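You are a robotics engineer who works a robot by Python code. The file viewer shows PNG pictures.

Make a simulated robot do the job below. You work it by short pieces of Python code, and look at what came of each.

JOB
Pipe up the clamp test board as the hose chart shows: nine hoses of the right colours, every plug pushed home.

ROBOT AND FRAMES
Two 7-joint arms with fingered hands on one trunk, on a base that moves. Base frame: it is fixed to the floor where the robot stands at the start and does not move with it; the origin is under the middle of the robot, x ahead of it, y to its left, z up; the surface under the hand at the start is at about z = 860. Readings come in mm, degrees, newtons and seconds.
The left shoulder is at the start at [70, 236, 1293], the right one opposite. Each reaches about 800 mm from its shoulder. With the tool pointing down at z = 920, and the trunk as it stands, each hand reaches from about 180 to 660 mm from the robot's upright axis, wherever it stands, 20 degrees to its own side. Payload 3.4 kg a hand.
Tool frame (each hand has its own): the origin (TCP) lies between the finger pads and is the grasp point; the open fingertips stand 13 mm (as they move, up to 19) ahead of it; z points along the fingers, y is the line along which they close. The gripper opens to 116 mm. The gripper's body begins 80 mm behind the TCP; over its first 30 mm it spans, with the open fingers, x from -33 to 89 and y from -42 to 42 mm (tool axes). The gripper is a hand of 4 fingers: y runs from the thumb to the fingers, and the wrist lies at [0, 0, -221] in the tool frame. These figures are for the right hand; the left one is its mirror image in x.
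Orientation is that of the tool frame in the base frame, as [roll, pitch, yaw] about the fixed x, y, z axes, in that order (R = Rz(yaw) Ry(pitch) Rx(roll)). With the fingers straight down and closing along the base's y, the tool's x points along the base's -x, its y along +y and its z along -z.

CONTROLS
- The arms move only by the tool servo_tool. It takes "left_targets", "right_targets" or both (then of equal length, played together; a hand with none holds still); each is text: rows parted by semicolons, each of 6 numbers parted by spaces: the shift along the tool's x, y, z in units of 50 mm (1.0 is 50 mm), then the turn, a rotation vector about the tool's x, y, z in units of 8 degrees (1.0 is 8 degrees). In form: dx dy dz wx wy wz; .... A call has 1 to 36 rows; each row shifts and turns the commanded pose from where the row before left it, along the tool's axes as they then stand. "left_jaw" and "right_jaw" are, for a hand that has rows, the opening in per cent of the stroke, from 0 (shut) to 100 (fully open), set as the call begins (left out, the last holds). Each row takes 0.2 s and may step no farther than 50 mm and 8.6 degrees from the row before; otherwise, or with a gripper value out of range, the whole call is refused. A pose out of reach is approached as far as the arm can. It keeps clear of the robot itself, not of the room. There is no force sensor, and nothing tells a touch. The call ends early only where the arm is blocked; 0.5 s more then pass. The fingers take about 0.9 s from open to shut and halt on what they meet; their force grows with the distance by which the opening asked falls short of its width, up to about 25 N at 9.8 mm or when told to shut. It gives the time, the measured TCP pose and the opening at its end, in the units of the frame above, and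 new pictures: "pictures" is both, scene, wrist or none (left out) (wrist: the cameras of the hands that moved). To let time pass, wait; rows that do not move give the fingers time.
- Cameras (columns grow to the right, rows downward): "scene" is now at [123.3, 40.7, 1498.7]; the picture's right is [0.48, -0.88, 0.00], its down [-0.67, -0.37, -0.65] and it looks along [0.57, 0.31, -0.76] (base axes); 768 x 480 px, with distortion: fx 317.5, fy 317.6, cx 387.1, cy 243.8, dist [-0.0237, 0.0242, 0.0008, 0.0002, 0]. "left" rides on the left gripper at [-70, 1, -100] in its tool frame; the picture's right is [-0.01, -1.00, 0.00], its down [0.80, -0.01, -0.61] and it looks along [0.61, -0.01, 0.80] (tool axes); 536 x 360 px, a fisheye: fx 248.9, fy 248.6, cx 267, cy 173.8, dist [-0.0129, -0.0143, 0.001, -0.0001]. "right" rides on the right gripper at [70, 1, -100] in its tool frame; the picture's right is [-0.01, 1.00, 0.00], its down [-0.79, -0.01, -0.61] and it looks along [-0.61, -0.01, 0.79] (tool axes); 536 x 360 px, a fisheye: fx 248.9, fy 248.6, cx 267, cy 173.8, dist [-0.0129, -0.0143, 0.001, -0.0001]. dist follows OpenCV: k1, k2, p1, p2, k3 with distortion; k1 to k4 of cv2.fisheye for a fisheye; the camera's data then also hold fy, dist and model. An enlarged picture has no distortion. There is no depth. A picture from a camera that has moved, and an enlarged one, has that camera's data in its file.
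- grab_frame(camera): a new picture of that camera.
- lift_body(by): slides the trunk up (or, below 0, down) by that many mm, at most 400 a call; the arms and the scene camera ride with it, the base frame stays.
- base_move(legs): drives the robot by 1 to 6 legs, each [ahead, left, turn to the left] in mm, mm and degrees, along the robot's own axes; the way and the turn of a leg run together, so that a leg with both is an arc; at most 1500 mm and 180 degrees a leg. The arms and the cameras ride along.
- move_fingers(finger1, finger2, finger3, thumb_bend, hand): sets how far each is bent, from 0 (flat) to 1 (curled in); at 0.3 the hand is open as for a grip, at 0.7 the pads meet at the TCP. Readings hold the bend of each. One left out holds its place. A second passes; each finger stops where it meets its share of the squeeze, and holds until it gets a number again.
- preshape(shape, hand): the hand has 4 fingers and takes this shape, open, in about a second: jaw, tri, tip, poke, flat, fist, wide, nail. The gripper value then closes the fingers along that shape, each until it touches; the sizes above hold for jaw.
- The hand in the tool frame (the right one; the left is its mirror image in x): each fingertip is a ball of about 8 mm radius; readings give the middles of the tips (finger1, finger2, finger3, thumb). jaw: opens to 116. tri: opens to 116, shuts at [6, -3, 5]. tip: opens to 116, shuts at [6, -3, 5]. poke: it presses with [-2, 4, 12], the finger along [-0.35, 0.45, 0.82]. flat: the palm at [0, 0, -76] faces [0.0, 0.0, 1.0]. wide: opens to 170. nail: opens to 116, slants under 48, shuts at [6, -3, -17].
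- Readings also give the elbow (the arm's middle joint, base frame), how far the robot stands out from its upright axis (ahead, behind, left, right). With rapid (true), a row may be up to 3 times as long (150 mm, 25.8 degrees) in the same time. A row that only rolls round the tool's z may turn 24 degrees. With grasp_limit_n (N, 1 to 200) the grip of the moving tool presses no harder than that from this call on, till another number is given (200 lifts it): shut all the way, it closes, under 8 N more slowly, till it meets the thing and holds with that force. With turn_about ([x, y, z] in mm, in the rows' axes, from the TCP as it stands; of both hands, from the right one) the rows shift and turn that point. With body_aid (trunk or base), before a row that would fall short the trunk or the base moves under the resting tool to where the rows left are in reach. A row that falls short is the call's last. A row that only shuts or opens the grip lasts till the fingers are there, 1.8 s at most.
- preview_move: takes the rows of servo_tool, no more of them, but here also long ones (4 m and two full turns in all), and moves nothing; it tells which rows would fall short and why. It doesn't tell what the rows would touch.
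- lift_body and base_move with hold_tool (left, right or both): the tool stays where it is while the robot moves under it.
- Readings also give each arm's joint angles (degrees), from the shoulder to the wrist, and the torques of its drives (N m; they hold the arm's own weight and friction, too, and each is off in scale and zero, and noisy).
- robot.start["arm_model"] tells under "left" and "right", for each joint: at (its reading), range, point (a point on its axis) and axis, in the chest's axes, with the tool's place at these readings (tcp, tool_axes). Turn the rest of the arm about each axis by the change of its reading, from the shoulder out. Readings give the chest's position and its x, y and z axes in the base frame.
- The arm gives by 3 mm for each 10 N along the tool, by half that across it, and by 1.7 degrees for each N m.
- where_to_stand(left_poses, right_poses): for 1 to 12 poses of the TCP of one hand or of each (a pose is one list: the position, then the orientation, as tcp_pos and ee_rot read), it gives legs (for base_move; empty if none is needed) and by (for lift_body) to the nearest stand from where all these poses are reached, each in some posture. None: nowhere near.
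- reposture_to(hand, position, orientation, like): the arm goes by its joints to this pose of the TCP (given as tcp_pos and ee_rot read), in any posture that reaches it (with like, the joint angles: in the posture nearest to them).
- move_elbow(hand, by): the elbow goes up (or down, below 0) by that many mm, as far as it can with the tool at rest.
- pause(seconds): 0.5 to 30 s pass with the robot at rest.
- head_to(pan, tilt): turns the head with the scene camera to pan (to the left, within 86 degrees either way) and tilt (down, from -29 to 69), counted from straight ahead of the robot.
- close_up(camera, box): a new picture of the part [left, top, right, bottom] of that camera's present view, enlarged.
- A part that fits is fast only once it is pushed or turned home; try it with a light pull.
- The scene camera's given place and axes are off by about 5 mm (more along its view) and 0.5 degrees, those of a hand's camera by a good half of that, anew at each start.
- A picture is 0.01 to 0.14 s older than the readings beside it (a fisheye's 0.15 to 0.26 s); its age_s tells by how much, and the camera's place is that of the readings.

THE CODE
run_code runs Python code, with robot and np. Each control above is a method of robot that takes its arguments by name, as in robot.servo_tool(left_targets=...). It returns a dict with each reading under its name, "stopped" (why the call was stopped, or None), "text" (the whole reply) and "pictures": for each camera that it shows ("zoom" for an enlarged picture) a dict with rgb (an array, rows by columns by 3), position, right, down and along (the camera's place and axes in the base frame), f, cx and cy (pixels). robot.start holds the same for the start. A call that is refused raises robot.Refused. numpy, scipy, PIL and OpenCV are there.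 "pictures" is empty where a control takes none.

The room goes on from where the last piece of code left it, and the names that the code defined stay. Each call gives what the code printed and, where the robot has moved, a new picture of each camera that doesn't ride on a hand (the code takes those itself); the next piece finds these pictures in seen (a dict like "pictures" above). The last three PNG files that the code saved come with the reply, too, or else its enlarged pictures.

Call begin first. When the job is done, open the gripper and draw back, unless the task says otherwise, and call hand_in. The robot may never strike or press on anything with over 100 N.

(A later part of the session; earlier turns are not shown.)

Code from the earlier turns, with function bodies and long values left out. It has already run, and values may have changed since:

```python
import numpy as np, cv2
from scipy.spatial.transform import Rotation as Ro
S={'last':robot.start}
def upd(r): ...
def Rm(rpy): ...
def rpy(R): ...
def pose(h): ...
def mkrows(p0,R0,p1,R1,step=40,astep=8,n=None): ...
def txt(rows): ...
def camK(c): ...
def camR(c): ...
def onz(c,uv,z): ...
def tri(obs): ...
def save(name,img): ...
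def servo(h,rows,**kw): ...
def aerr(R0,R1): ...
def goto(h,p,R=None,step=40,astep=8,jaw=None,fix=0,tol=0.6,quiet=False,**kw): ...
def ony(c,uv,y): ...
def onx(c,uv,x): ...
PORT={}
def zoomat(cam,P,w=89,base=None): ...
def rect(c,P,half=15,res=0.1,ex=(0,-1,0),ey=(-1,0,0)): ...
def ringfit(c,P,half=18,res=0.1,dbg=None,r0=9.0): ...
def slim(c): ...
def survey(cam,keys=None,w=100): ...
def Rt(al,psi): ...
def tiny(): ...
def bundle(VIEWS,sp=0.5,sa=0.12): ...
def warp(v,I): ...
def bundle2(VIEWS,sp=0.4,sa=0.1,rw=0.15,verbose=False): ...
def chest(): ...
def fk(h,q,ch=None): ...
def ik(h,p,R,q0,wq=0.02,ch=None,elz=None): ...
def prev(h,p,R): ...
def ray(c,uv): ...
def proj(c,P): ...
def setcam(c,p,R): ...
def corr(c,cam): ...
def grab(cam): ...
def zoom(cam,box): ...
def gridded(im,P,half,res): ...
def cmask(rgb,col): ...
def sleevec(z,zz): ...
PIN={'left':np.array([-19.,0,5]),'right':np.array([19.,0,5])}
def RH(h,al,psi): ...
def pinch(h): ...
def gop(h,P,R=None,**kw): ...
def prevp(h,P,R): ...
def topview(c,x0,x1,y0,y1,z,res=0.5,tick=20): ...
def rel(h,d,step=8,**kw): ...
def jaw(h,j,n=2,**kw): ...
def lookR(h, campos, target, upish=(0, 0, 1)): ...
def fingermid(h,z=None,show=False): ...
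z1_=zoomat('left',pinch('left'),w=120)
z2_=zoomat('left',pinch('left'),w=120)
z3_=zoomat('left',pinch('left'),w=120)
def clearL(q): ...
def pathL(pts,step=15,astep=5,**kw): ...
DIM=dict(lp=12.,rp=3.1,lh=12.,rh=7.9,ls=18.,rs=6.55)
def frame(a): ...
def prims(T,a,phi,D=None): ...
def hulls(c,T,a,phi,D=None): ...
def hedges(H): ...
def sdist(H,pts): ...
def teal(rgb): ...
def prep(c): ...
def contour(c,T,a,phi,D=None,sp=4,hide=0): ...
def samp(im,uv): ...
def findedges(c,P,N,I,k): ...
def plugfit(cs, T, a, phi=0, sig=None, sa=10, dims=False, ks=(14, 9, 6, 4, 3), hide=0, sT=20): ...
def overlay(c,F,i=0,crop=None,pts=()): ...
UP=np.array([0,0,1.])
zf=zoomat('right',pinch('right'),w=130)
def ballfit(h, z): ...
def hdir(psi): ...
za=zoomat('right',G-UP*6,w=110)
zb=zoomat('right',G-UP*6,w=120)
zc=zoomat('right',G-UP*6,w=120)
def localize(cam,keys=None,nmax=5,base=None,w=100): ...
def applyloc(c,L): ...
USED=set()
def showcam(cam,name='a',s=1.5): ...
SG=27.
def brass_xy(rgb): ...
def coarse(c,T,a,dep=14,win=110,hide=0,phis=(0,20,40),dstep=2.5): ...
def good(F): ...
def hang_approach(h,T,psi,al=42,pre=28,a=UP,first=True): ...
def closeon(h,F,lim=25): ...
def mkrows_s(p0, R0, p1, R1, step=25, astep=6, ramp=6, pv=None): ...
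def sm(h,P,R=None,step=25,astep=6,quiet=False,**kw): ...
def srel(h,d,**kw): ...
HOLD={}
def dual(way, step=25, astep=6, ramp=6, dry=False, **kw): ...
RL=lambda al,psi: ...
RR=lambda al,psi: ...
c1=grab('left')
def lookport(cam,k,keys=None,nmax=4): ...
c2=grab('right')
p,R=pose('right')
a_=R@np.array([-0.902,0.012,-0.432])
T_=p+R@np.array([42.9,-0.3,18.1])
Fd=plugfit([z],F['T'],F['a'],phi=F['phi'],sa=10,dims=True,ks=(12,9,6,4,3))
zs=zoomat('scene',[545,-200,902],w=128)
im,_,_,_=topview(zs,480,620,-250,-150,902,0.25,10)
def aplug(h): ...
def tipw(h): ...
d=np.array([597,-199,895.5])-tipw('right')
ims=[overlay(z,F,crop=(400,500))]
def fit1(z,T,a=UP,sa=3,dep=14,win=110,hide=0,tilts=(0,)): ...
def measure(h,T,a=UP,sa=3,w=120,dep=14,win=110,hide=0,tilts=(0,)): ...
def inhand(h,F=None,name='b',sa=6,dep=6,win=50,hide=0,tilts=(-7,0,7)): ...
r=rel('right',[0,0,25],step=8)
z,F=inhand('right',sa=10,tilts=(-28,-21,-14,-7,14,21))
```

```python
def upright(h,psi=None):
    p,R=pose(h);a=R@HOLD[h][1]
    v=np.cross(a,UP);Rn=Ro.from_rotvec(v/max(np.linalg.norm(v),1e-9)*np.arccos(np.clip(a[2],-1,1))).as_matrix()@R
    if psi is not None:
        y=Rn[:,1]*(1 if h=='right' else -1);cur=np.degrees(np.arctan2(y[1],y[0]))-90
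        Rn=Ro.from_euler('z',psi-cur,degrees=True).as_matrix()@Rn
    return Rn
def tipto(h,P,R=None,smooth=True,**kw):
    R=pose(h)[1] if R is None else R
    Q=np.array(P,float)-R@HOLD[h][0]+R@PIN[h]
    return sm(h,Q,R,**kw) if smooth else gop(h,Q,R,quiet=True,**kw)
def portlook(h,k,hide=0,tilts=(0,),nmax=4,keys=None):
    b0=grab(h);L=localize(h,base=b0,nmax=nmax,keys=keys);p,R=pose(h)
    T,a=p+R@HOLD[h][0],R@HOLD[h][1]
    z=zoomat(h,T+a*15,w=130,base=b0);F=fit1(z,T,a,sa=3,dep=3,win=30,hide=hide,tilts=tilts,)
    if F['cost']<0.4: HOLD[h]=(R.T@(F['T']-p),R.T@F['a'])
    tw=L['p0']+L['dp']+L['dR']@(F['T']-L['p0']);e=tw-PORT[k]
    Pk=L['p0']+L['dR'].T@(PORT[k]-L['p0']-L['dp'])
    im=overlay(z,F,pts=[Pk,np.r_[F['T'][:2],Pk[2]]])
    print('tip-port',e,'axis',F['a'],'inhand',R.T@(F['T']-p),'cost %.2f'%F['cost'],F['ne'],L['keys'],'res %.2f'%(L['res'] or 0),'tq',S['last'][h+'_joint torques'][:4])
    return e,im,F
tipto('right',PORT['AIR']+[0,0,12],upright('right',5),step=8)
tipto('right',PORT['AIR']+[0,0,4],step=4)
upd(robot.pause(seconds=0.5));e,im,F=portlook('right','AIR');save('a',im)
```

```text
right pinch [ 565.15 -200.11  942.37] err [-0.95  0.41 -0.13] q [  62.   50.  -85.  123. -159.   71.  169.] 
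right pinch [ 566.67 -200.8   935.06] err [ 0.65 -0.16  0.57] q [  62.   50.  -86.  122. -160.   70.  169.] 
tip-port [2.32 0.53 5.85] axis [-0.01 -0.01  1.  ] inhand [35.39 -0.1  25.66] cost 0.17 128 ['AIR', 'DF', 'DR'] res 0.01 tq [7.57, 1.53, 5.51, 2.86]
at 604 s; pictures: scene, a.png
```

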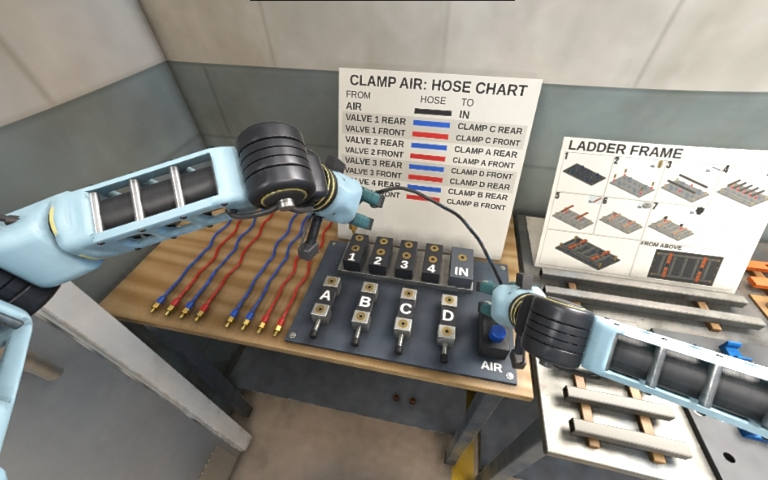

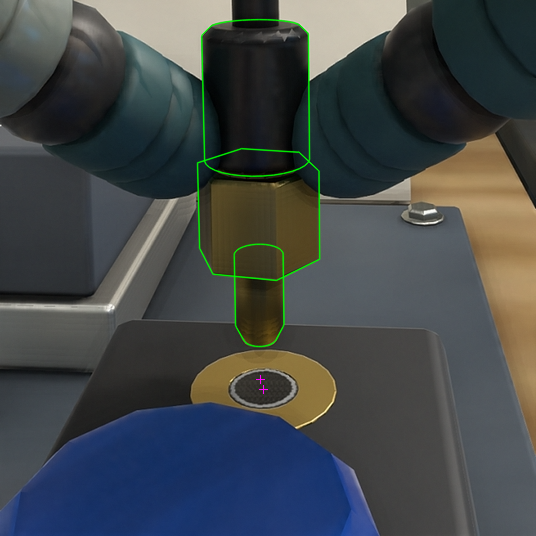

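```python
ims=[]
for it in range(4):
    rel('right',np.array([0,0,2.0])-e,step=3);upd(robot.pause(seconds=0.5));e,im,F=portlook('right','AIR');ims.append(im[120:460,130:410])
    if np.hypot(*e[:2])<0.8 and e[2]<3.2: break
save('a',np.hstack(ims))
```

```text
tip-port [-0.06 -0.18  1.06] axis [-0.01 -0.01  1.  ] inhand [34.75 -1.85 26.75] cost 0.16 129 ['DF', 'DR'] res 0.00 tq [7.73, 1.08, 5.58, 2.99]
at 605 s; pictures: scene, a.png
```

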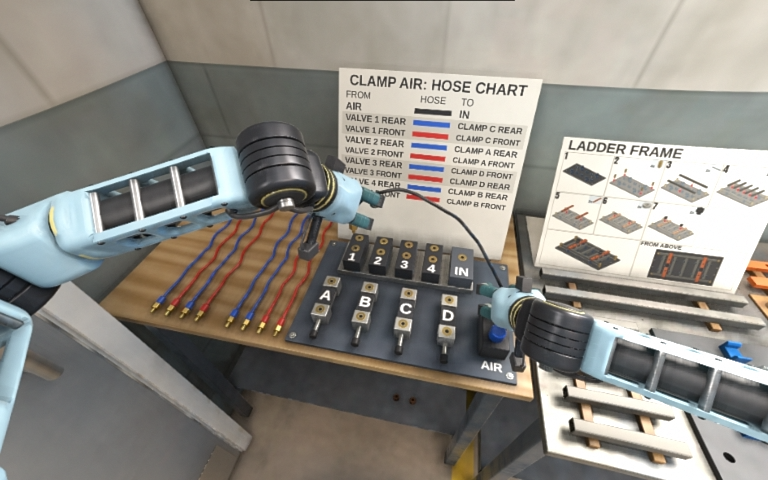

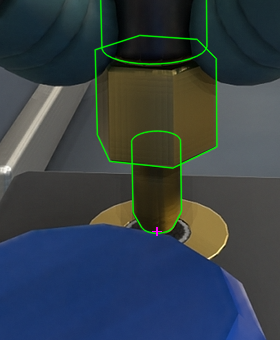

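```python
rel('right',[0,0,-5],step=2);upd(robot.pause(seconds=0.5));e,im,F=portlook('right','AIR',hide=1);save('a',im);print(pinch('right'))
```

```text
tip-port [ 2.29  0.12 -2.45] axis [-0.08 -0.01  1.  ] inhand [32.33 -1.81 27.26] cost 0.15 85 ['DF', 'DR'] res 0.00 tq [6.77, 1.65, 4.53, 2.96]
[ 563.5  -201.4   926.34]
at 607 s; pictures: scene, a.png
```

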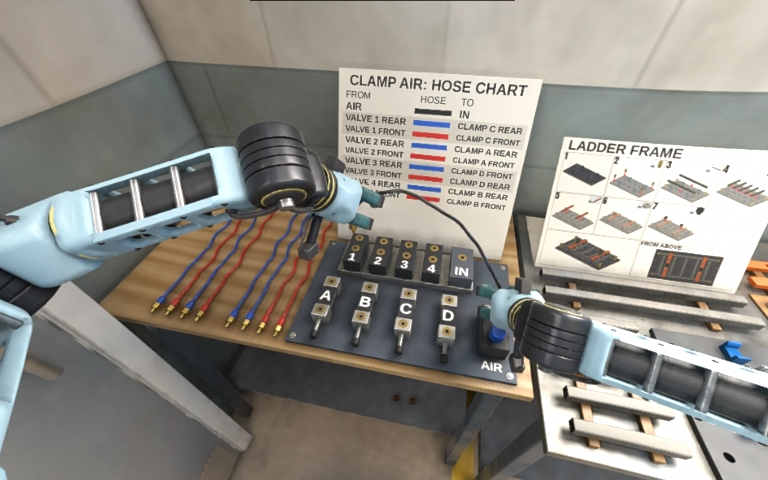

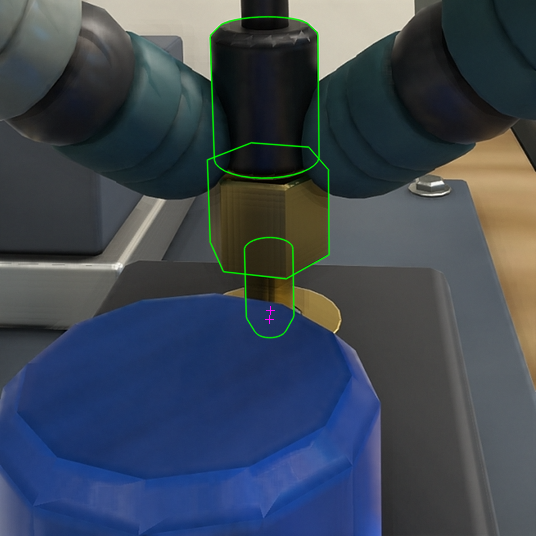

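```python
ims=[]
for dz in [-5,-5]:
    rel('right',[0.3,0,dz],step=2);upd(robot.pause(seconds=0.5));e,im,F=portlook('right','AIR',hide=1);ims.append(im[:400,100:440]);print(pinch('right'))
save('a',np.hstack(ims))
```

```text
tip-port [ 2.35  0.17 -5.64] axis [-0.07 -0.01  1.  ] inhand [33.01 -2.66 26.23] cost 0.13 80 ['DF', 'DR'] res 0.01 tq [5.88, 1.52, 3.53, 2.27]
[ 565.48 -199.5   922.56]
tip-port [ 3.07  0.4  -7.34] axis [-0.1   0.    0.99] inhand [32.02 -1.31 26.39] cost 0.16 67 ['DF', 'DR'] res 0.00 tq [3.51, 1.75, 0.99, 1.01]
[ 563.93 -200.9   919.33]
at 609 s; pictures: scene, a.png
```

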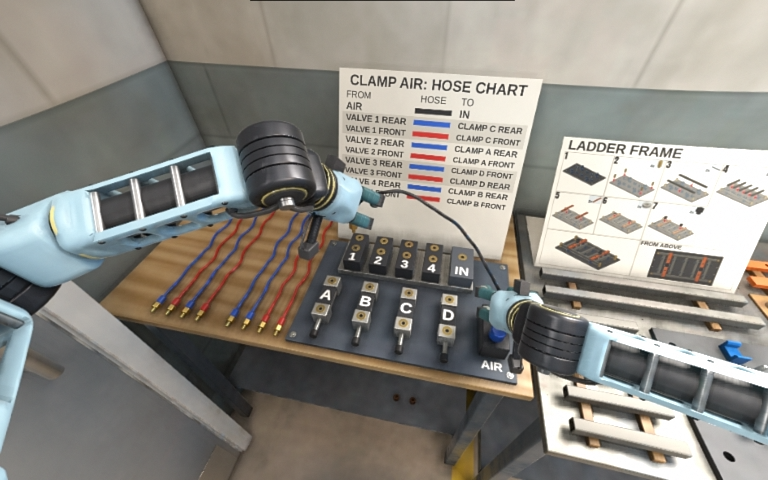

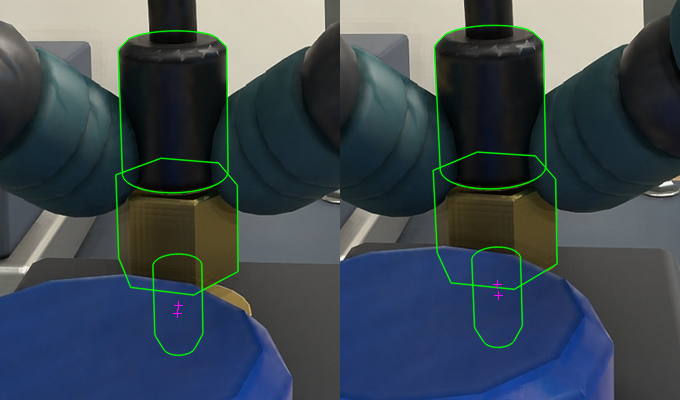

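```python
def force(h,t0):
    q=S['last'][h+'_joint angles'];tp,tR,pts,axs=fk(h,q);P=tp+tR@PIN[h]
    J=np.cross(axs,P-pts)/1000;dt=np.array(S['last'][h+'_joint torques'])-t0
    return -np.linalg.lstsq(J,dt,rcond=None)[0]
t0=np.array([7.73,1.08,5.58,2.99,0,0,0]);print(S['last']['right_joint torques'])
ims=[]
for dz in [-3,-2]:
    rel('right',[0.5,0,dz],step=2);upd(robot.pause(seconds=0.5));e,im,F=portlook('right','AIR',hide=1);ims.append(im[:400,100:440]);print(pinch('right'),force('right',t0),F['T']+F['a']*41.6)
save('a',np.hstack(ims))
```

```text
[3.51, 1.75, 0.99, 1.01, 1.66, 0.26, -0.17]
tip-port [  2.95  -0.03 -11.38] axis [-0.08  0.01  1.  ] inhand [33.02 -3.12 25.76] cost 0.12 49 ['DF', 'DR'] res 0.01 tq [4.27, 1.72, 1.92, 1.42]
[ 565.38 -199.63  916.66] [-0.97  0.11  9.18] [ 566.9  -199.27  931.85]
tip-port [  2.51  -0.31 -11.98] axis [-0.06  0.02  1.  ] inhand [33.56 -2.03 25.28] cost 0.14 49 ['DF', 'DR'] res 0.00 tq [2.68, 1.33, 0.12, 0.7]
[ 565.22 -200.38  916.33] [-2.12 -1.13 14.33] [ 566.79 -198.59  931.54]
at 612 s; pictures: scene, a.png
```

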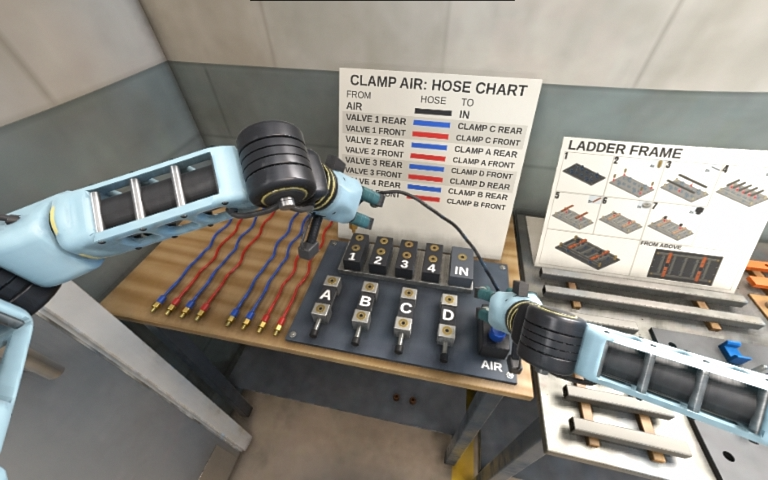

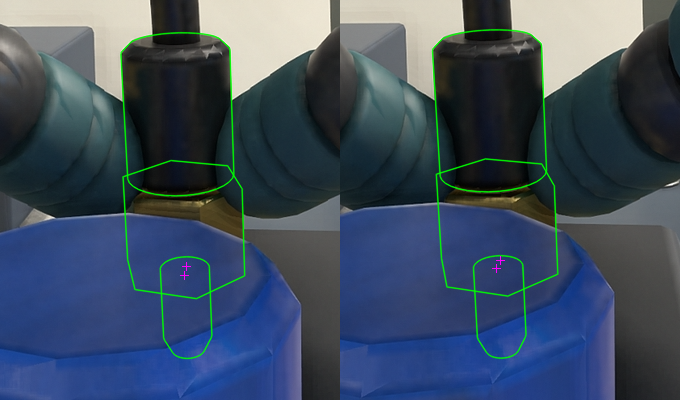

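```python
ims=[]
for dz in [4,2.5]:
    rel('right',[0,0,dz],step=2);upd(robot.pause(seconds=0.5));e,im,F=portlook('right','AIR',hide=1);ims.append(im[:400,100:440]);print(pinch('right'),force('right',t0),F['T']+F['a']*41.6)
save('a',np.hstack(ims))
```

```text
tip-port [  2.32  -0.08 -12.11] axis [-0.05  0.01  1.  ] inhand [34.85 -1.7  25.58] cost 0.09 48 ['DF', 'DR'] res 0.00 tq [4.92, 2.01, 2.88, 2.18]
[ 565.18 -200.53  916.76] [1.01 1.09 5.66] [ 566.46 -198.85  930.86]
tip-port [  2.79  -0.55 -12.06] axis [-0.06  0.02  1.  ] inhand [34.97 -2.39 25.38] cost 0.18 49 ['DF', 'DR'] res 0.00 tq [7.45, 1.8, 5.48, 3.09]
[ 565.95 -200.31  916.78] [ 0.71  1.14 -0.55] [ 566.64 -199.    930.89]
at 614 s; pictures: scene, a.png
```

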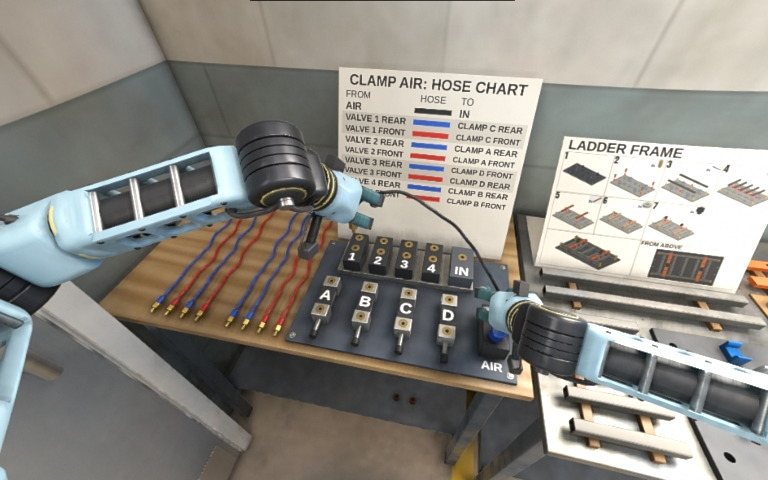

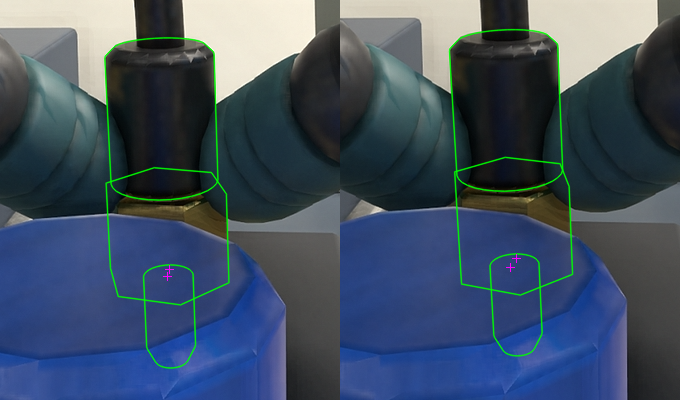

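```python
rel('right',[0,0,2.5],step=2);upd(robot.pause(seconds=0.5));e,im,F=portlook('right','AIR',hide=1);print(pinch('right'),force('right',t0))
rel('right',[0,0,-2],step=2)
r=jaw('right',27,5)
rel('right',[-8,0,25],step=8);rel('right',[-50,-5,35],step=12)
USED.add('AIR')
sm('right',[530,-270,975],RR(42,60))
upd(robot.pause(seconds=0.5))
c=showcam('right');z=zoomat('right',PORT['AIR']+[0,0,12],w=89,base=c);save('b',z['rgb'][::-1,::-1])
```

```text
tip-port [  3.03  -1.14 -11.9 ] axis [-0.04  0.03  1.  ] inhand [36.12 -2.86 26.01] cost 0.28 53 ['DF', 'DR'] res 0.01 tq [9.74, 0.19, 8.13, 4.89]
[ 566.97 -200.61  918.06] [ 1.24 -0.87 -7.06]
right pinch [ 528.15 -270.03  974.1 ] err [-1.85 -0.03 -0.9 ] q [ 71.  77. -85. 118. -81.  42.  62.]
at 625 s; pictures: scene, a.png, b.png
```

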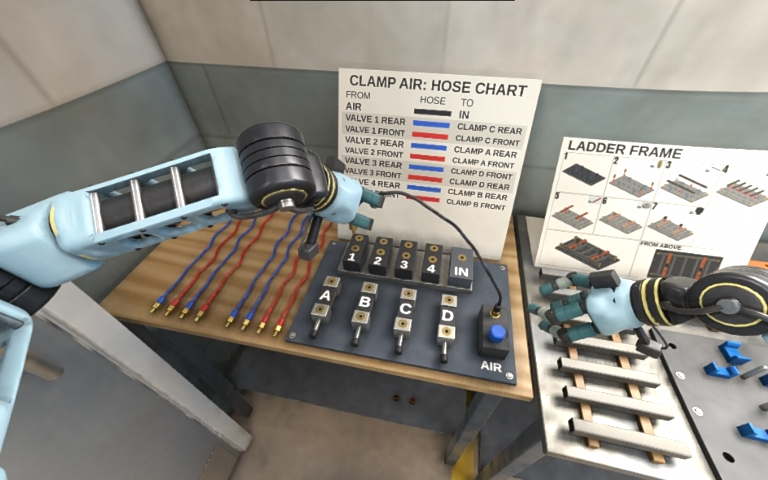

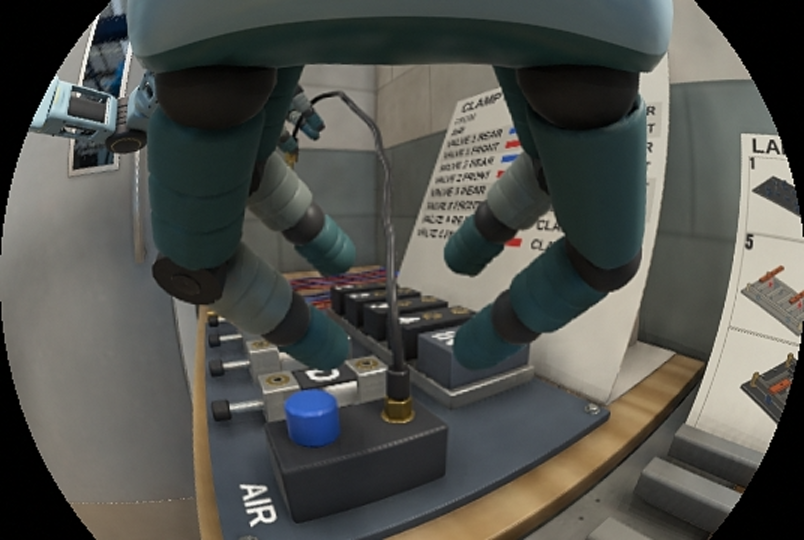

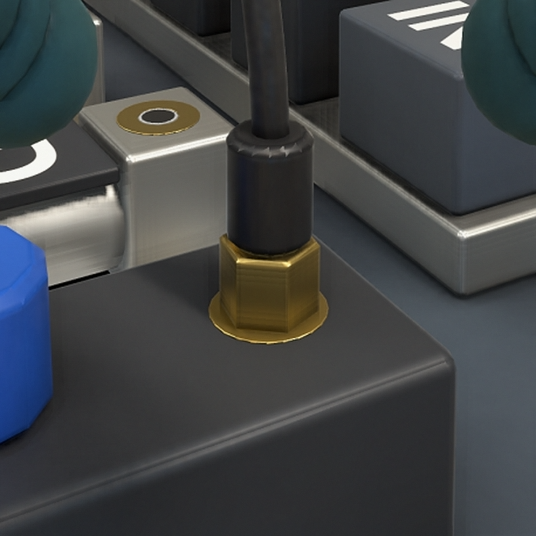

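```python
sm('right',[500,-330,1080],RR(40,50))
sm('left',[640,-40,1060],RL(42,-45));upd(robot.pause(seconds=0.5))
z,F=inhand('left',dep=8,win=60,tilts=(-14,-7,0,7))
```

```text
right pinch [ 498.02 -327.58 1080.63] err [-1.98  2.42  0.63] q [ 80.  92. -74. 127. -75.  56.  72.] 
left pinch [ 640.91  -40.79 1061.79] err [ 0.91 -0.79  1.79] q [  76.   35.  -72.   97. -112.   60.  107.] clear 139
left in hand tip [-34.98   0.88  25.28] angle 46.2 side -0.7 cost 0.12 143
at 630 s; pictures: scene, b.png
```

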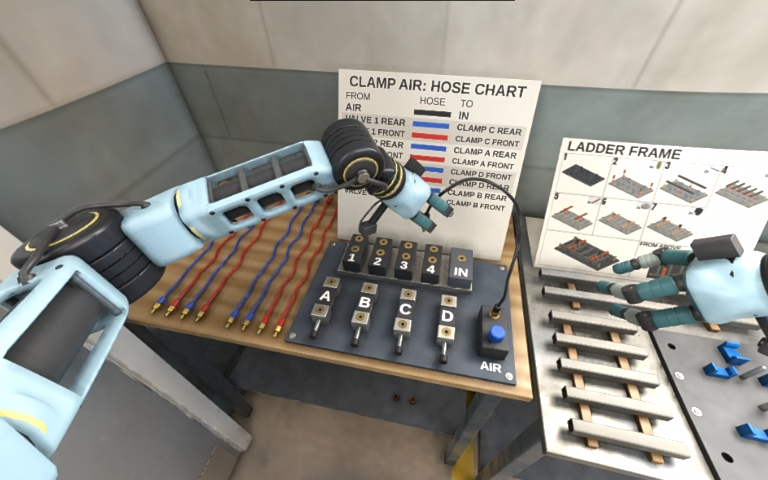

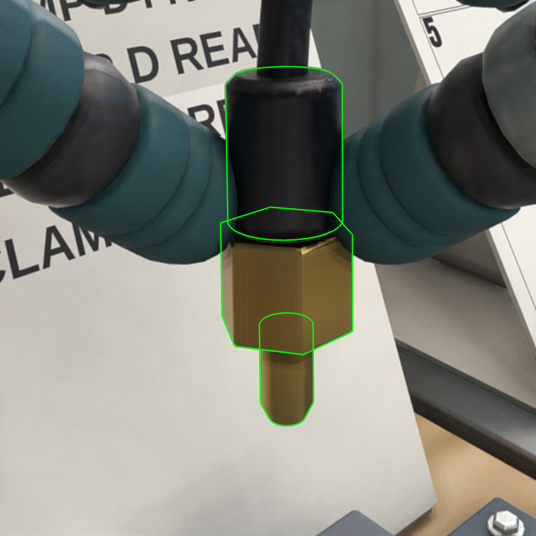

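```python
def align(h,k,n=5,zt=2.0,**kw):
    ims=[];upd(robot.pause(seconds=0.5));e,im,F=portlook(h,k,tilts=(-5,0,5),**kw);ims.append(im[20:480,100:440])
    for it in range(n):
        if F['cost']>0.45: print('BAD FIT');ok=False;break
        ok=np.hypot(*e[:2])<0.8 and 0.3<e[2]<3.3
        if ok: break
        rel(h,np.array([0,0,zt])-e,step=3);upd(robot.pause(seconds=0.5));e,im,F=portlook(h,k,**kw)
        ok=np.hypot(*e[:2])<0.8 and 0.3<e[2]<3.3 and F['cost']<0.45
    ims.append(im[20:480,100:440]);save('a',np.hstack(ims));return ok,e,F
tipto('left',PORT['IN']+[0,0,40],upright('left',-60),step=15)
tipto('left',PORT['IN']+[0,0,7],step=6)
ok,e,F=align('left','IN')
```

```text
left pinch [ 700.03 -127.28  978.44] err [ 0.23  0.21 -0.33] q [ 70.  12. -72.  61. -99.  47.  69.] clear 243
left pinch [ 702.2  -127.69  944.84] err [ 2.2  -0.19 -0.92] q [ 67.  11. -72.  57. -99.  44.  66.] clear 250
tip-port [ 2.33 -1.36  6.09] axis [0.01 0.02 1.  ] inhand [-34.14  -0.19  26.09] cost 0.15 122 ['IN'] res 0.00 tq [12.12, -0.45, 4.37, 2.35]
tip-port [-0.64  0.52  2.04] axis [0.02 0.01 1.  ] inhand [-34.71   1.3   28.28] cost 0.21 127 ['V4R', 'IN'] res 0.01 tq [12.26, -0.97, 4.54, 2.4]
tip-port [-0.11 -0.04  1.93] axis [0.02 0.01 1.  ] inhand [-33.48   1.41  27.09] cost 0.17 117 ['V4R', 'IN'] res 0.01 tq [12.06, -1.17, 4.5, 2.36]
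at 639 s; pictures: scene, a.png
```

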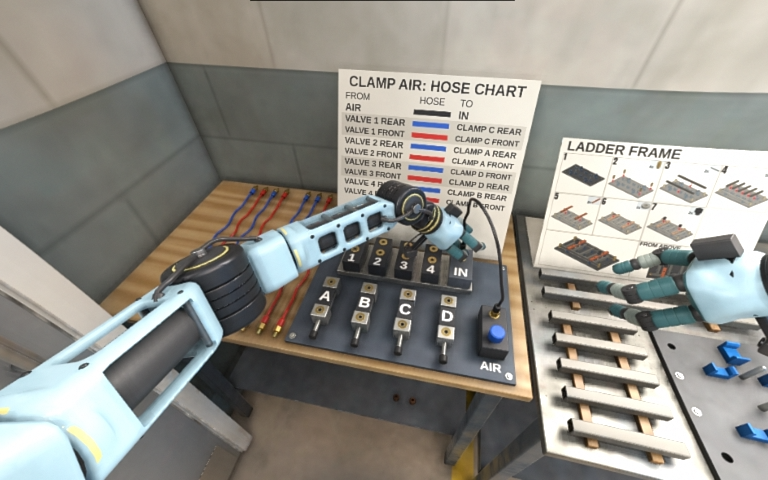

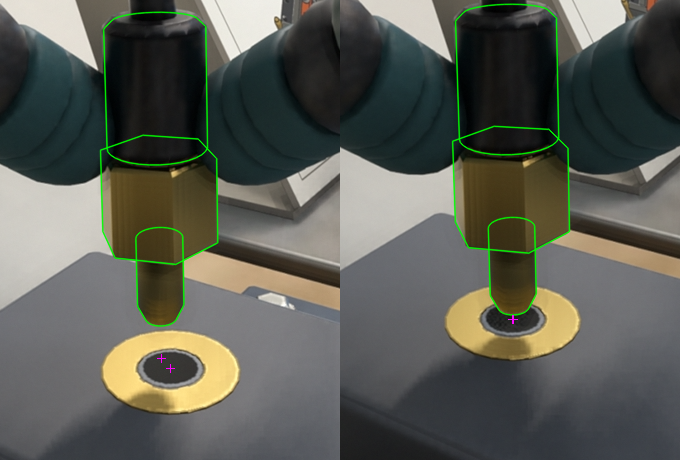

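```python
def plugdepth(h,k):
    # gap between hex and port, from the plug's top
    b0=grab(h);L=localize(h,base=b0,nmax=2);p,R=pose(h)
    T,a=p+R@HOLD[h][0],R@HOLD[h][1]
    z=zoomat(h,T+a*18,w=130,base=b0);F=fit1(z,T,a,sa=3,dep=3,win=35,hide=1)
    M=F['T']+F['a']*25;M=L['p0']+L['dp']+L['dR']@(M-L['p0'])
    return M[2]-25+11.5-PORT[k][2],M[:2]-PORT[k][:2],overlay(z,F,pts=[L['p0']+L['dR'].T@(PORT[k]-L['p0']-L['dp'])])[0:440,110:430],F
def push(h,k,t0=None,first=6.0):
    t0=np.array(S['last'][h+'_joint torques']) if t0 is None else t0;S['t0']=t0;ims=[];tot=0;home=False
    for i,dz in enumerate([first,5,4,3,2.5,2,2,2]):
        rel(h,[0,0,-dz],step=2);tot+=dz;upd(robot.pause(seconds=0.5));g,xy,im,F=plugdepth(h,k);f=force(h,t0);ims.append(im)
        print('down %.1f gap %.1f'%(tot,g),'xy',xy,'force',f,'axis',F['a'],'cost %.2f'%F['cost'],F['ne'])
        if g>9.8 and (i>0 or f[2]>5.5): print('NOT IN');break
        if g<1.3 and f[2]>11: home=True;break
        if f[2]>21: break
    save('a',np.hstack([ims[0]]+ims[-2:] if len(ims)>2 else ims));return home,f,g
home,f,g=push('left','IN')
```

```text
down 6.0 gap 8.1 xy [ 1.09 -0.52] force [ 1.2  -1.86  0.66] axis [-0.01  0.07  1.  ] cost 0.25 80
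down 11.0 gap 6.4 xy [0.6  0.54] force [ 0.77 -1.04  5.05] axis [-0.02  0.11  0.99] cost 0.29 86
down 15.0 gap 4.9 xy [ 1.02 -0.64] force [ 1.29 -1.23  9.02] axis [-0.02  0.08  1.  ] cost 0.24 79
down 18.0 gap 4.8 xy [ 0.57 -0.17] force [ 2.77 -2.33 13.1 ] axis [-0.04  0.1   0.99] cost 0.29 80
down 20.5 gap 4.5 xy [ 0.76 -0.26] force [ 2.84 -2.03 16.6 ] axis [-0.03  0.1   0.99] cost 0.21 81
down 22.5 gap 2.0 xy [1.34 0.73] force [ 1.56 -1.37  8.93] axis [0.05 0.01 1.  ] cost 0.44 72
down 24.5 gap -0.2 xy [-0.01  1.7 ] force [ 2.09 -2.5   9.6 ] axis [ 0.09 -0.05  0.99] cost 0.44 78
down 26.5 gap -1.0 xy [1.16 0.28] force [ 0.25 -1.33 10.06] axis [ 0.05 -0.01  1.  ] cost 0.42 85
at 650 s; pictures: scene, a.png
```

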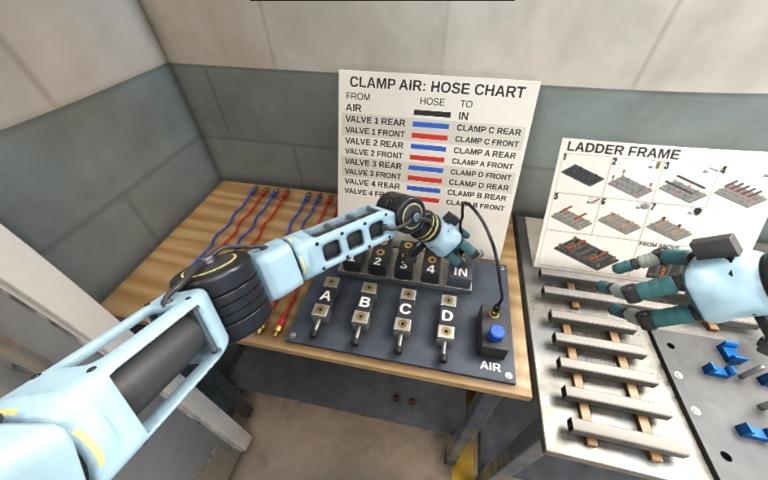

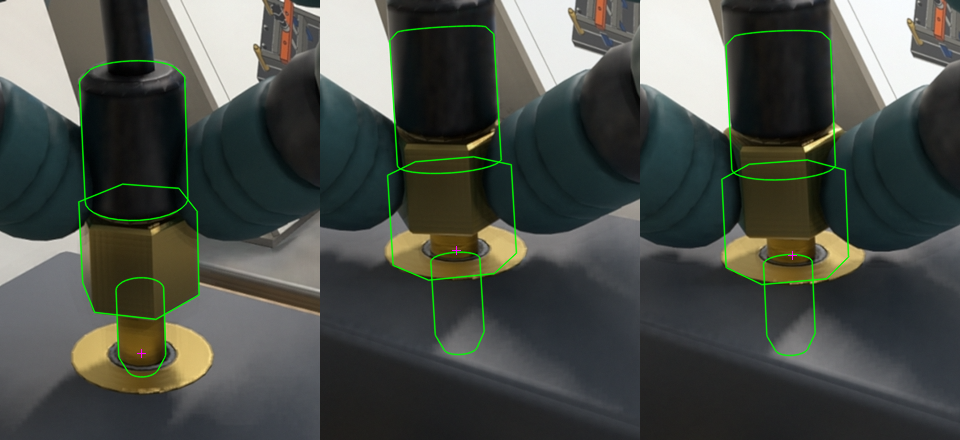

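```python
rel('left',[0,0,3.5],step=2);upd(robot.pause(seconds=0.5));print(force('left',S['t0']))
def seated(h,k,g0=4,tilts=(-6,0,6),w=130):
    b0=grab(h);L=localize(h,base=b0,nmax=3)
    z=applyloc(zoomat(h,PORT[k]+[0,0,15],w=w,base=b0),L);F=fit1(z,PORT[k]+[0,0,g0-11.5],UP,sa=4,dep=4,win=60,hide=1,tilts=tilts)
    B=F['T']+F['a']*11.5;print(k,'hex foot - port',B-PORT[k],'axis',F['a'],'cost %.2f'%F['cost'],F['ne'],L['keys'])
    if h!='scene':
        P=L['p0']+L['dp']+L['dR']@(pinch(h)-L['p0']);print('  pinch - port',P-PORT[k])
    return z,F
z,F=seated('left','IN');save('a',overlay(z,F))
```

```text
[ 2.53 -2.44  4.6 ]
IN hex foot - port [ 2.19 -1.93  3.97] axis [0.   0.08 1.  ] cost 0.25 91 ['V4F', 'V4R', 'IN']
  pinch - port [-0.98  5.18  9.69]
at 651 s; pictures: scene, a.png
```

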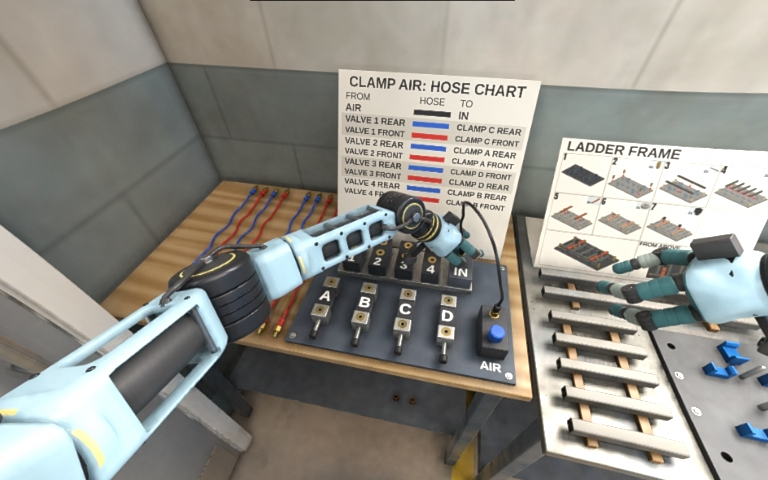

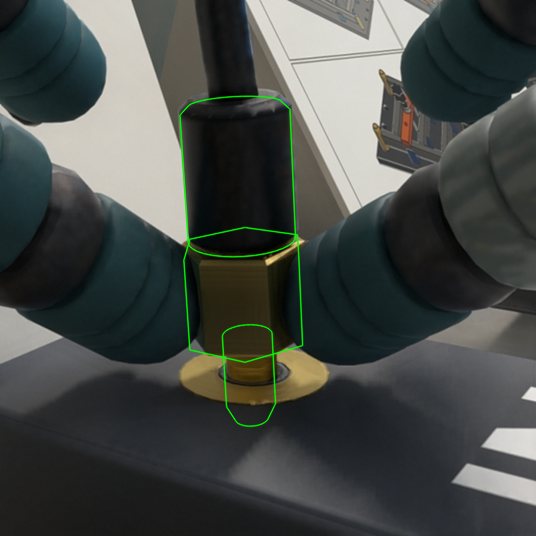

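```python
rel('left',[0,0,1.5],step=2)
r=jaw('left',22,5);upd(robot.pause(seconds=0.5))
z,F=seated('left','IN');ims=[overlay(z,F)]
print(fingermid('left'))
top=PORT['IN']+[0,0,4.3+30]
gop('left',top+[0,0,10],step=6,fix=1);upd(robot.pause(seconds=0.5))
z,F=seated('left','IN');ims.append(overlay(z,F,pts=[pinch('left')]));print(fingermid('left'))
save('a',np.hstack(ims))
```

```text
IN hex foot - port [ 2.44 -2.57  4.5 ] axis [0.02 0.08 1.  ] cost 0.22 132 ['V4F', 'V4R', 'DR']
  pinch - port [-0.08  6.36  8.86]
(np.float64(-5.799999999999997), np.float64(8.700000000000001))
left at [ 700.6 -142.1  972. ] err [ 0.52 -0.43 -0.51] ang 0.00 q [  68.   11.  -73.   59. -100.   45.   68.]
IN hex foot - port [ 2.   -2.68  3.57] axis [0.01 0.03 1.  ] cost 0.15 129 ['IN']
  pinch - port [-0.44 -1.46 44.16]
(np.float64(-11.399999999999999), np.float64(15.200000000000001))
at 663 s; pictures: scene, a.png
```

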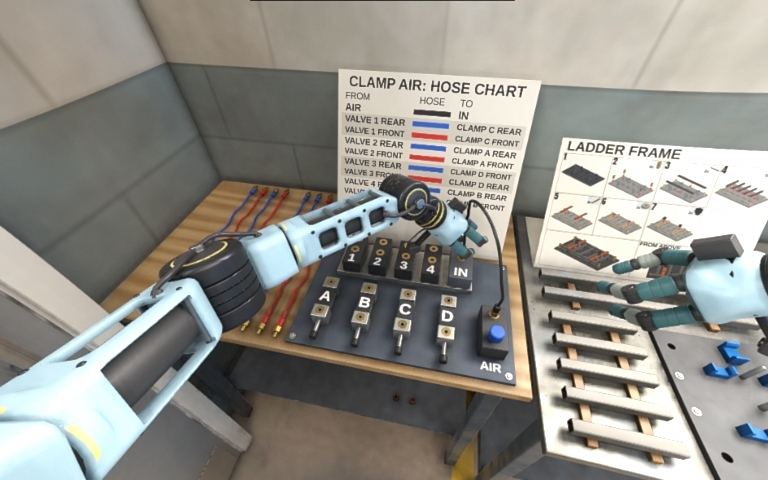

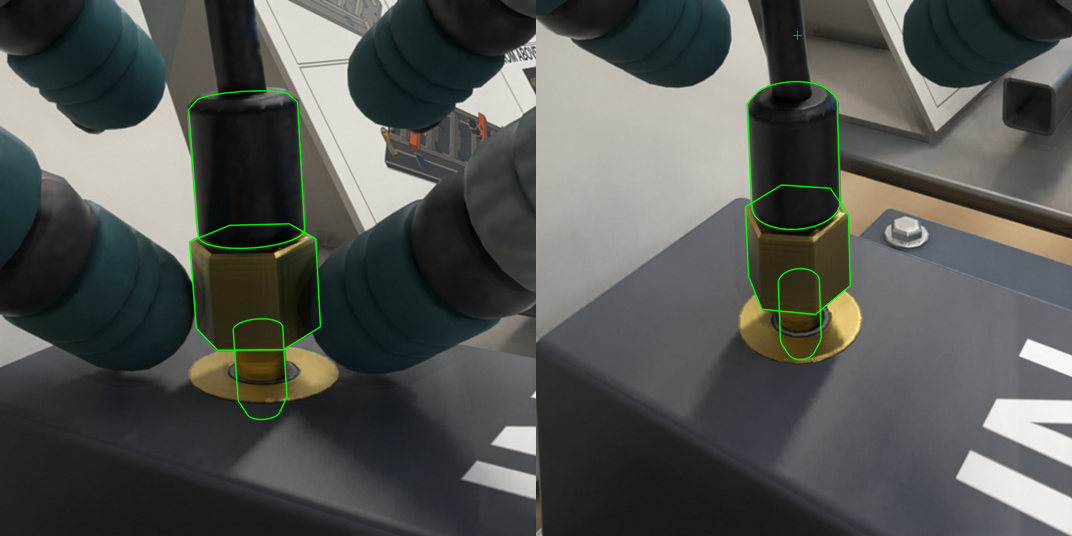

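```python
zI=z
for h in ['left','right']:
    b0=grab(h);print(h,b0['tR'].T@(b0['position']-b0['tp']),np.round(b0['tR'].T@camR(b0),3).T.tolist())
for c_ in [za,zb,zc,zf,z1_,z2_,z3_,c1,c2]:
    if 'tp' in c_: print(c_['cam'],c_['tR'].T@(c_['position']-c_['tp']),np.round(c_['tR'].T@camR(c_),3).T.tolist())
B=F['T']+F['a']*11.5;v=B-zI['position'];sc=np.linalg.norm((PORT['IN']-zI['position'])[:2])/np.linalg.norm(v[:2]);print(sc,zI['position']+v*sc-PORT['IN'])
```

```text
left [-68.05   1.35 -99.42] [[-0.008, -1.0, -0.0], [0.796, -0.006, -0.605], [0.605, -0.005, 0.797]]
right [ 67.49  -2.21 -97.24] [[-0.005, 1.0, 0.001], [-0.794, -0.004, -0.608], [-0.608, -0.004, 0.794]]
right [ 68.89  -3.18 -97.57] [[-0.006, 1.0, -0.0], [-0.795, -0.005, -0.607], [-0.607, -0.004, 0.795]]
right [ 68.45  -1.32 -97.16] [[-0.007, 1.0, 0.004], [-0.796, -0.003, -0.606], [-0.606, -0.008, 0.796]]
right [ 68.32  -1.26 -97.18] [[-0.007, 1.0, 0.004], [-0.796, -0.003, -0.606], [-0.606, -0.008, 0.796]]
right [ 69.45  -2.69 -97.97] [[-0.005, 1.0, -0.0], [-0.794, -0.004, -0.607], [-0.607, -0.003, 0.794]]
left [ -69.07    0.47 -101.56] [[-0.008, -1.0, -0.001], [0.795, -0.005, -0.606], [0.606, -0.005, 0.795]]
left [ -68.98    0.44 -101.56] [[-0.008, -1.0, -0.001], [0.795, -0.005, -0.606], [0.606, -0.005, 0.795]]
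left [ -67.92    0.12 -101.76] [[-0.009, -1.0, -0.001], [0.795, -0.007, -0.607], [0.607, -0.006, 0.795]]
left [ -67.69    0.39 -101.71] [[-0.007, -1.0, -0.0], [0.796, -0.005, -0.606], [0.606, -0.005, 0.796]]
right [ 68.89  -0.92 -96.84] [[-0.006, 1.0, -0.0], [-0.796, -0.005, -0.606], [-0.606, -0.003, 0.796]]
0.9702745299506152 [0.18 0.11 5.83]
at 663 s; pictures: none, as the robot has not moved
```

```python
for k in DIM: DIM[k]*=0.972
print(DIM)
CAMOFF={'left':np.array([-68.6,1.0,-101.]),'right':np.array([68.6,-1.9,-97.3])}
def cpose(c):
    h=c['cam'];return c['position']-c['tR']@CAMOFF[h],c['tR']
def cpinch(c): p,R=cpose(c);return p+R@PIN[c['cam']]
def ballcal(h):
    z=zoomat(h,pinch(h),w=130);p,R=cpose(z);P=cpinch(z);vd=P-z['position'];D=np.linalg.norm(vd);vd/=D;ex=R[:,1];ey=np.cross(vd,ex)
    if ey@R[:,2]<0: ey=-ey
    im=rect(z,P,30,0.1,ex=ex,ey=ey);m=teal(im)[150:480]
    out=[]
    for sl,sg in ((slice(0,300),-1),(slice(300,601),1)):
        mm=np.zeros_like(m);mm[:,sl]=m[:,sl];n,lab,st,_=cv2.connectedComponentsWithStats(mm);mm=lab==1+st[1:,4].argmax()
        ys,xs=np.nonzero(mm);inner=(xs.max() if sg<0 else xs.min());low=ys.max()
        out.append([inner*0.1-30,(low+150)*0.1-30])
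    out=np.array(out);return out,im
r=jaw('right',22,4);upd(robot.pause(seconds=0.5));ims=[]
for h in ['left','right']:
    o,im=ballcal(h);print(h,PIN[h],o.tolist(),S['last'][h+'_width']);ims.append(im)
save('a',np.hstack(ims))
```

```text
{'lp': 11.177999999999999, 'rp': 3.1104000000000003, 'lh': 11.5668, 'rh': 7.8732, 'ls': 17.6904, 'rs': 6.57072}
left [-18.   -3.1   4.5] [[-12.0, 7.100000000000001], [14.900000000000006, 7.0]] 25.9
right [17.3 -2.1  4.2] [[-8.2, 6.399999999999999], [13.900000000000006, 6.300000000000004]] 24.9
at 665 s; pictures: scene, a.png
```

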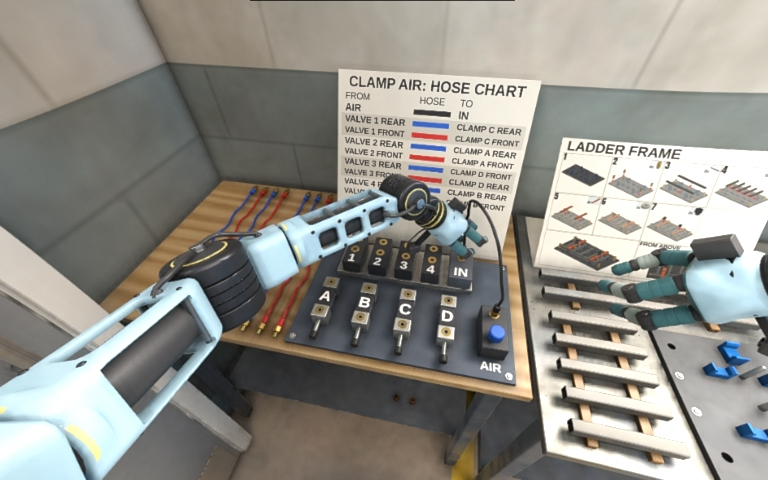

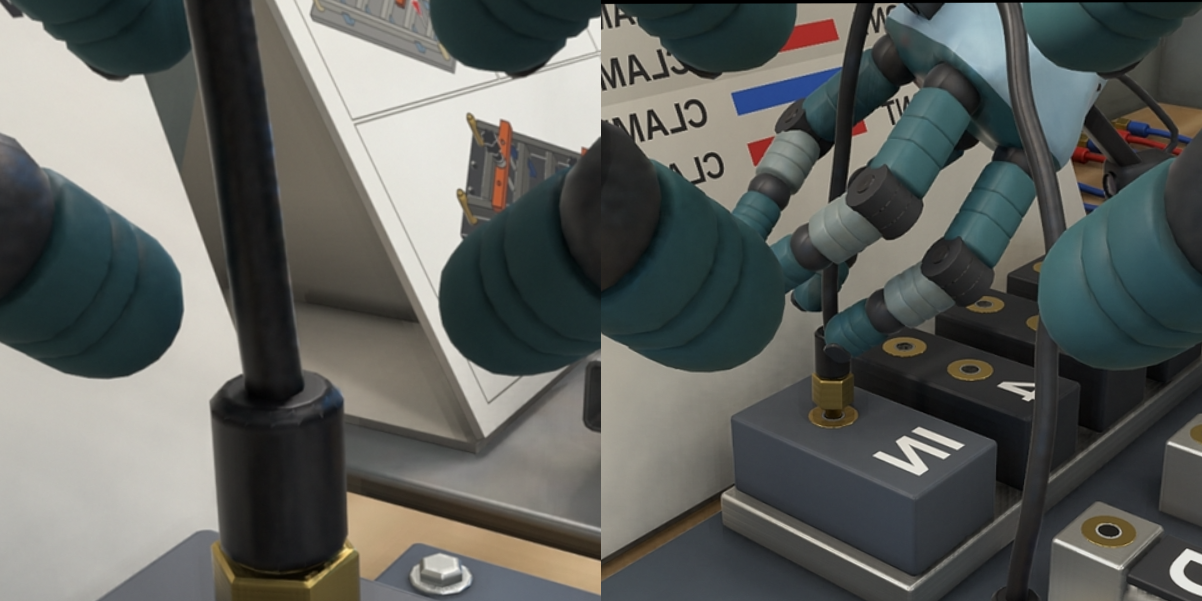

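```python
PIN['left']=np.array([-18.3,-1.9,4.7]);PIN['right']=np.array([17.1,-1.0,4.1])
def seated(h,k,g0=4,tilts=(0,),w=130,quiet=False,nmax=3):
    b0=grab(h);L=localize(h,base=b0,nmax=nmax)
    z=applyloc(zoomat(h,PORT[k]+[0,0,15],w=w,base=b0),L);F=fit1(z,PORT[k]+[0,0,g0-DIM['lp']],UP,sa=4,dep=2.5,win=60,hide=1,tilts=tilts)
    B=F['T']+F['a']*DIM['lp'];F['foot']=B-PORT[k]
    v=B-z['position'];F['gap']=(z['position']+v*np.linalg.norm((PORT[k]-z['position'])[:2])/np.linalg.norm(v[:2])-PORT[k])[2]
    if h!='scene': F['pin']=cpinch(z)-PORT[k]
    if not quiet: print(k,'gap %.1f'%F['gap'],'foot',F['foot'],'axis',F['a'],'cost %.2f'%F['cost'],F['ne'],L['keys'],'pinch',F.get('pin'))
    return z,F
z,F=seated('left','IN',5.5)
for it in range(3):
    d=np.array([0.3,0.9,44.5])-F['pin']
    if np.hypot(*d[:2])<1.2: break
    rel('left',d,step=3);upd(robot.pause(seconds=0.5));z,F=seated('left','IN',5.5)
r=jaw('left',4,5);upd(robot.pause(seconds=0.5));z,F=seated('left','IN',5.5);ims=[overlay(z,F)[:,90:450]]
t0=np.array(S['last']['left_joint torques'])
rel('left',[0,0,-6],step=2);upd(robot.pause(seconds=0.5));z,F=seated('left','IN',4.5);print(force('left',t0));ims.append(overlay(z,F)[:,90:450])
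zr=zoomat('right',PORT['IN']+[0,0,25],w=89);ims.append(zr['rgb'][::-1,::-1])
save('a',np.hstack(ims))
```

```text
IN gap 5.9 foot [0.29 0.02 5.76] axis [0.01 0.03 1.  ] cost 0.14 128 ['IN'] pinch [-0.99 -3.47 43.07]
IN gap 5.8 foot [0.03 0.34 6.04] axis [0.01 0.03 1.  ] cost 0.13 127 ['IN'] pinch [ 0.03  1.15 45.88]
IN gap 5.8 foot [-0.05  0.27  5.94] axis [0.01 0.01 1.  ] cost 0.17 125 ['IN'] pinch [ 0.06  1.27 45.99]
IN gap 5.9 foot [0.02 0.47 6.2 ] axis [0.   0.03 1.  ] cost 0.13 113 ['IN'] pinch [ 0.76  1.57 42.34]
[-0.37  0.32  3.91]
at 670 s; pictures: scene, a.png
```

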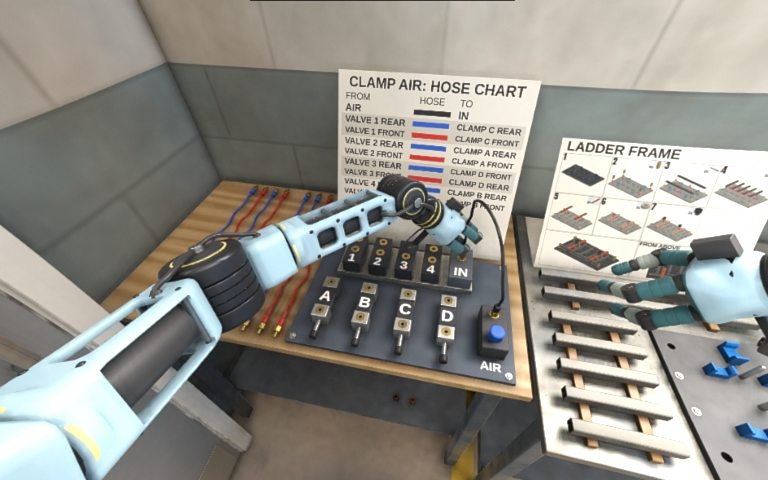

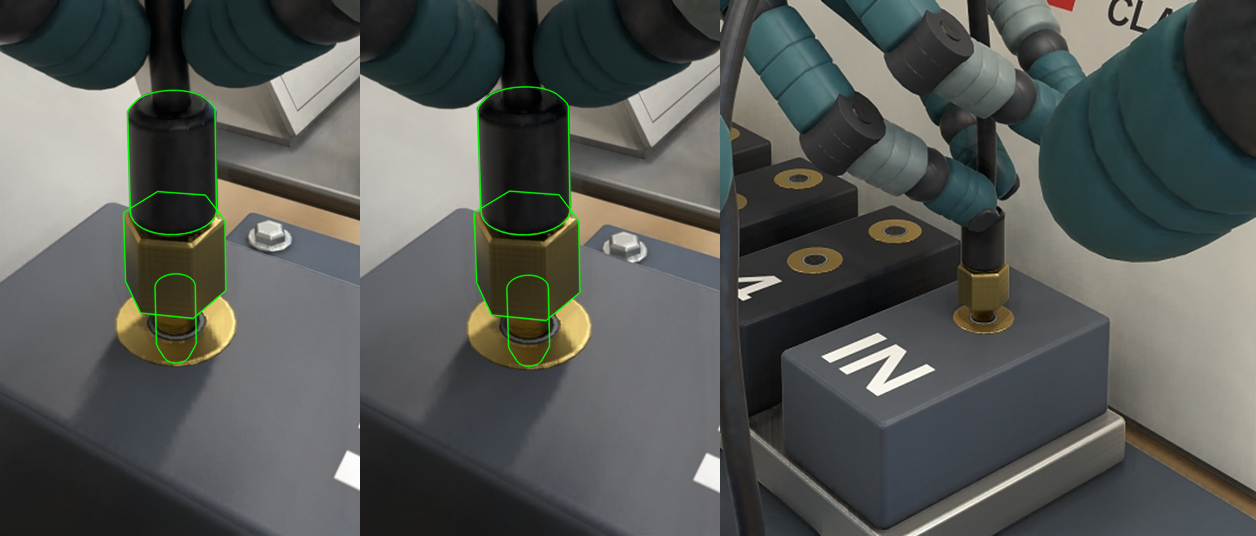

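```python
ims=[];g=5.8
for dz in [4,3,3,2.5,2.5,2.5,2]:
    rel('left',[0,0,-dz],step=2);upd(robot.pause(seconds=0.5));z,F=seated('left','IN',max(g-2,0),nmax=1);f=force('left',t0);g=F['gap'];print('   force',f);ims.append(overlay(z,F)[:,90:450])
    if (g<0.8 and f[2]>12) or f[2]>26: break
zr=zoomat('right',PORT['IN']+[0,0,25],w=89);save('a',np.hstack(ims[-2:]+[zr['rgb'][::-1,::-1]]))
```

```text
IN gap 5.2 foot [ 0.75 -0.64  4.64] axis [-0.    0.06  1.  ] cost 0.11 106 ['IN'] pinch [ 1.37  1.62 39.35]
   force [ 0.14 -0.02  7.7 ]
IN gap 4.6 foot [ 0.18 -0.42  4.35] axis [-0.03  0.03  1.  ] cost 0.15 109 ['IN'] pinch [ 0.24  1.07 38.15]
   force [-0.18  0.02 10.04]
IN gap -1.8 foot [ 1.29 -0.77 -2.69] axis [-0.02  0.05  1.  ] cost 0.31 128 ['V4R'] pinch [ 1.41  1.28 33.8 ]
   force [ 0.22 -0.7   8.15]
IN gap -1.6 foot [-0.36  0.71 -1.08] axis [ 0. -0.  1.] cost 0.18 117 ['IN'] pinch [-0.07  1.5  33.59]
   force [ 0.32 -1.43 10.88]
IN gap -2.1 foot [-0.3   1.74 -1.04] axis [ 0.03 -0.05  1.  ] cost 0.26 115 ['V4R'] pinch [ 0.95  1.2  32.48]
   force [-0.95 -0.76 15.3 ]
at 677 s; pictures: scene, a.png
```

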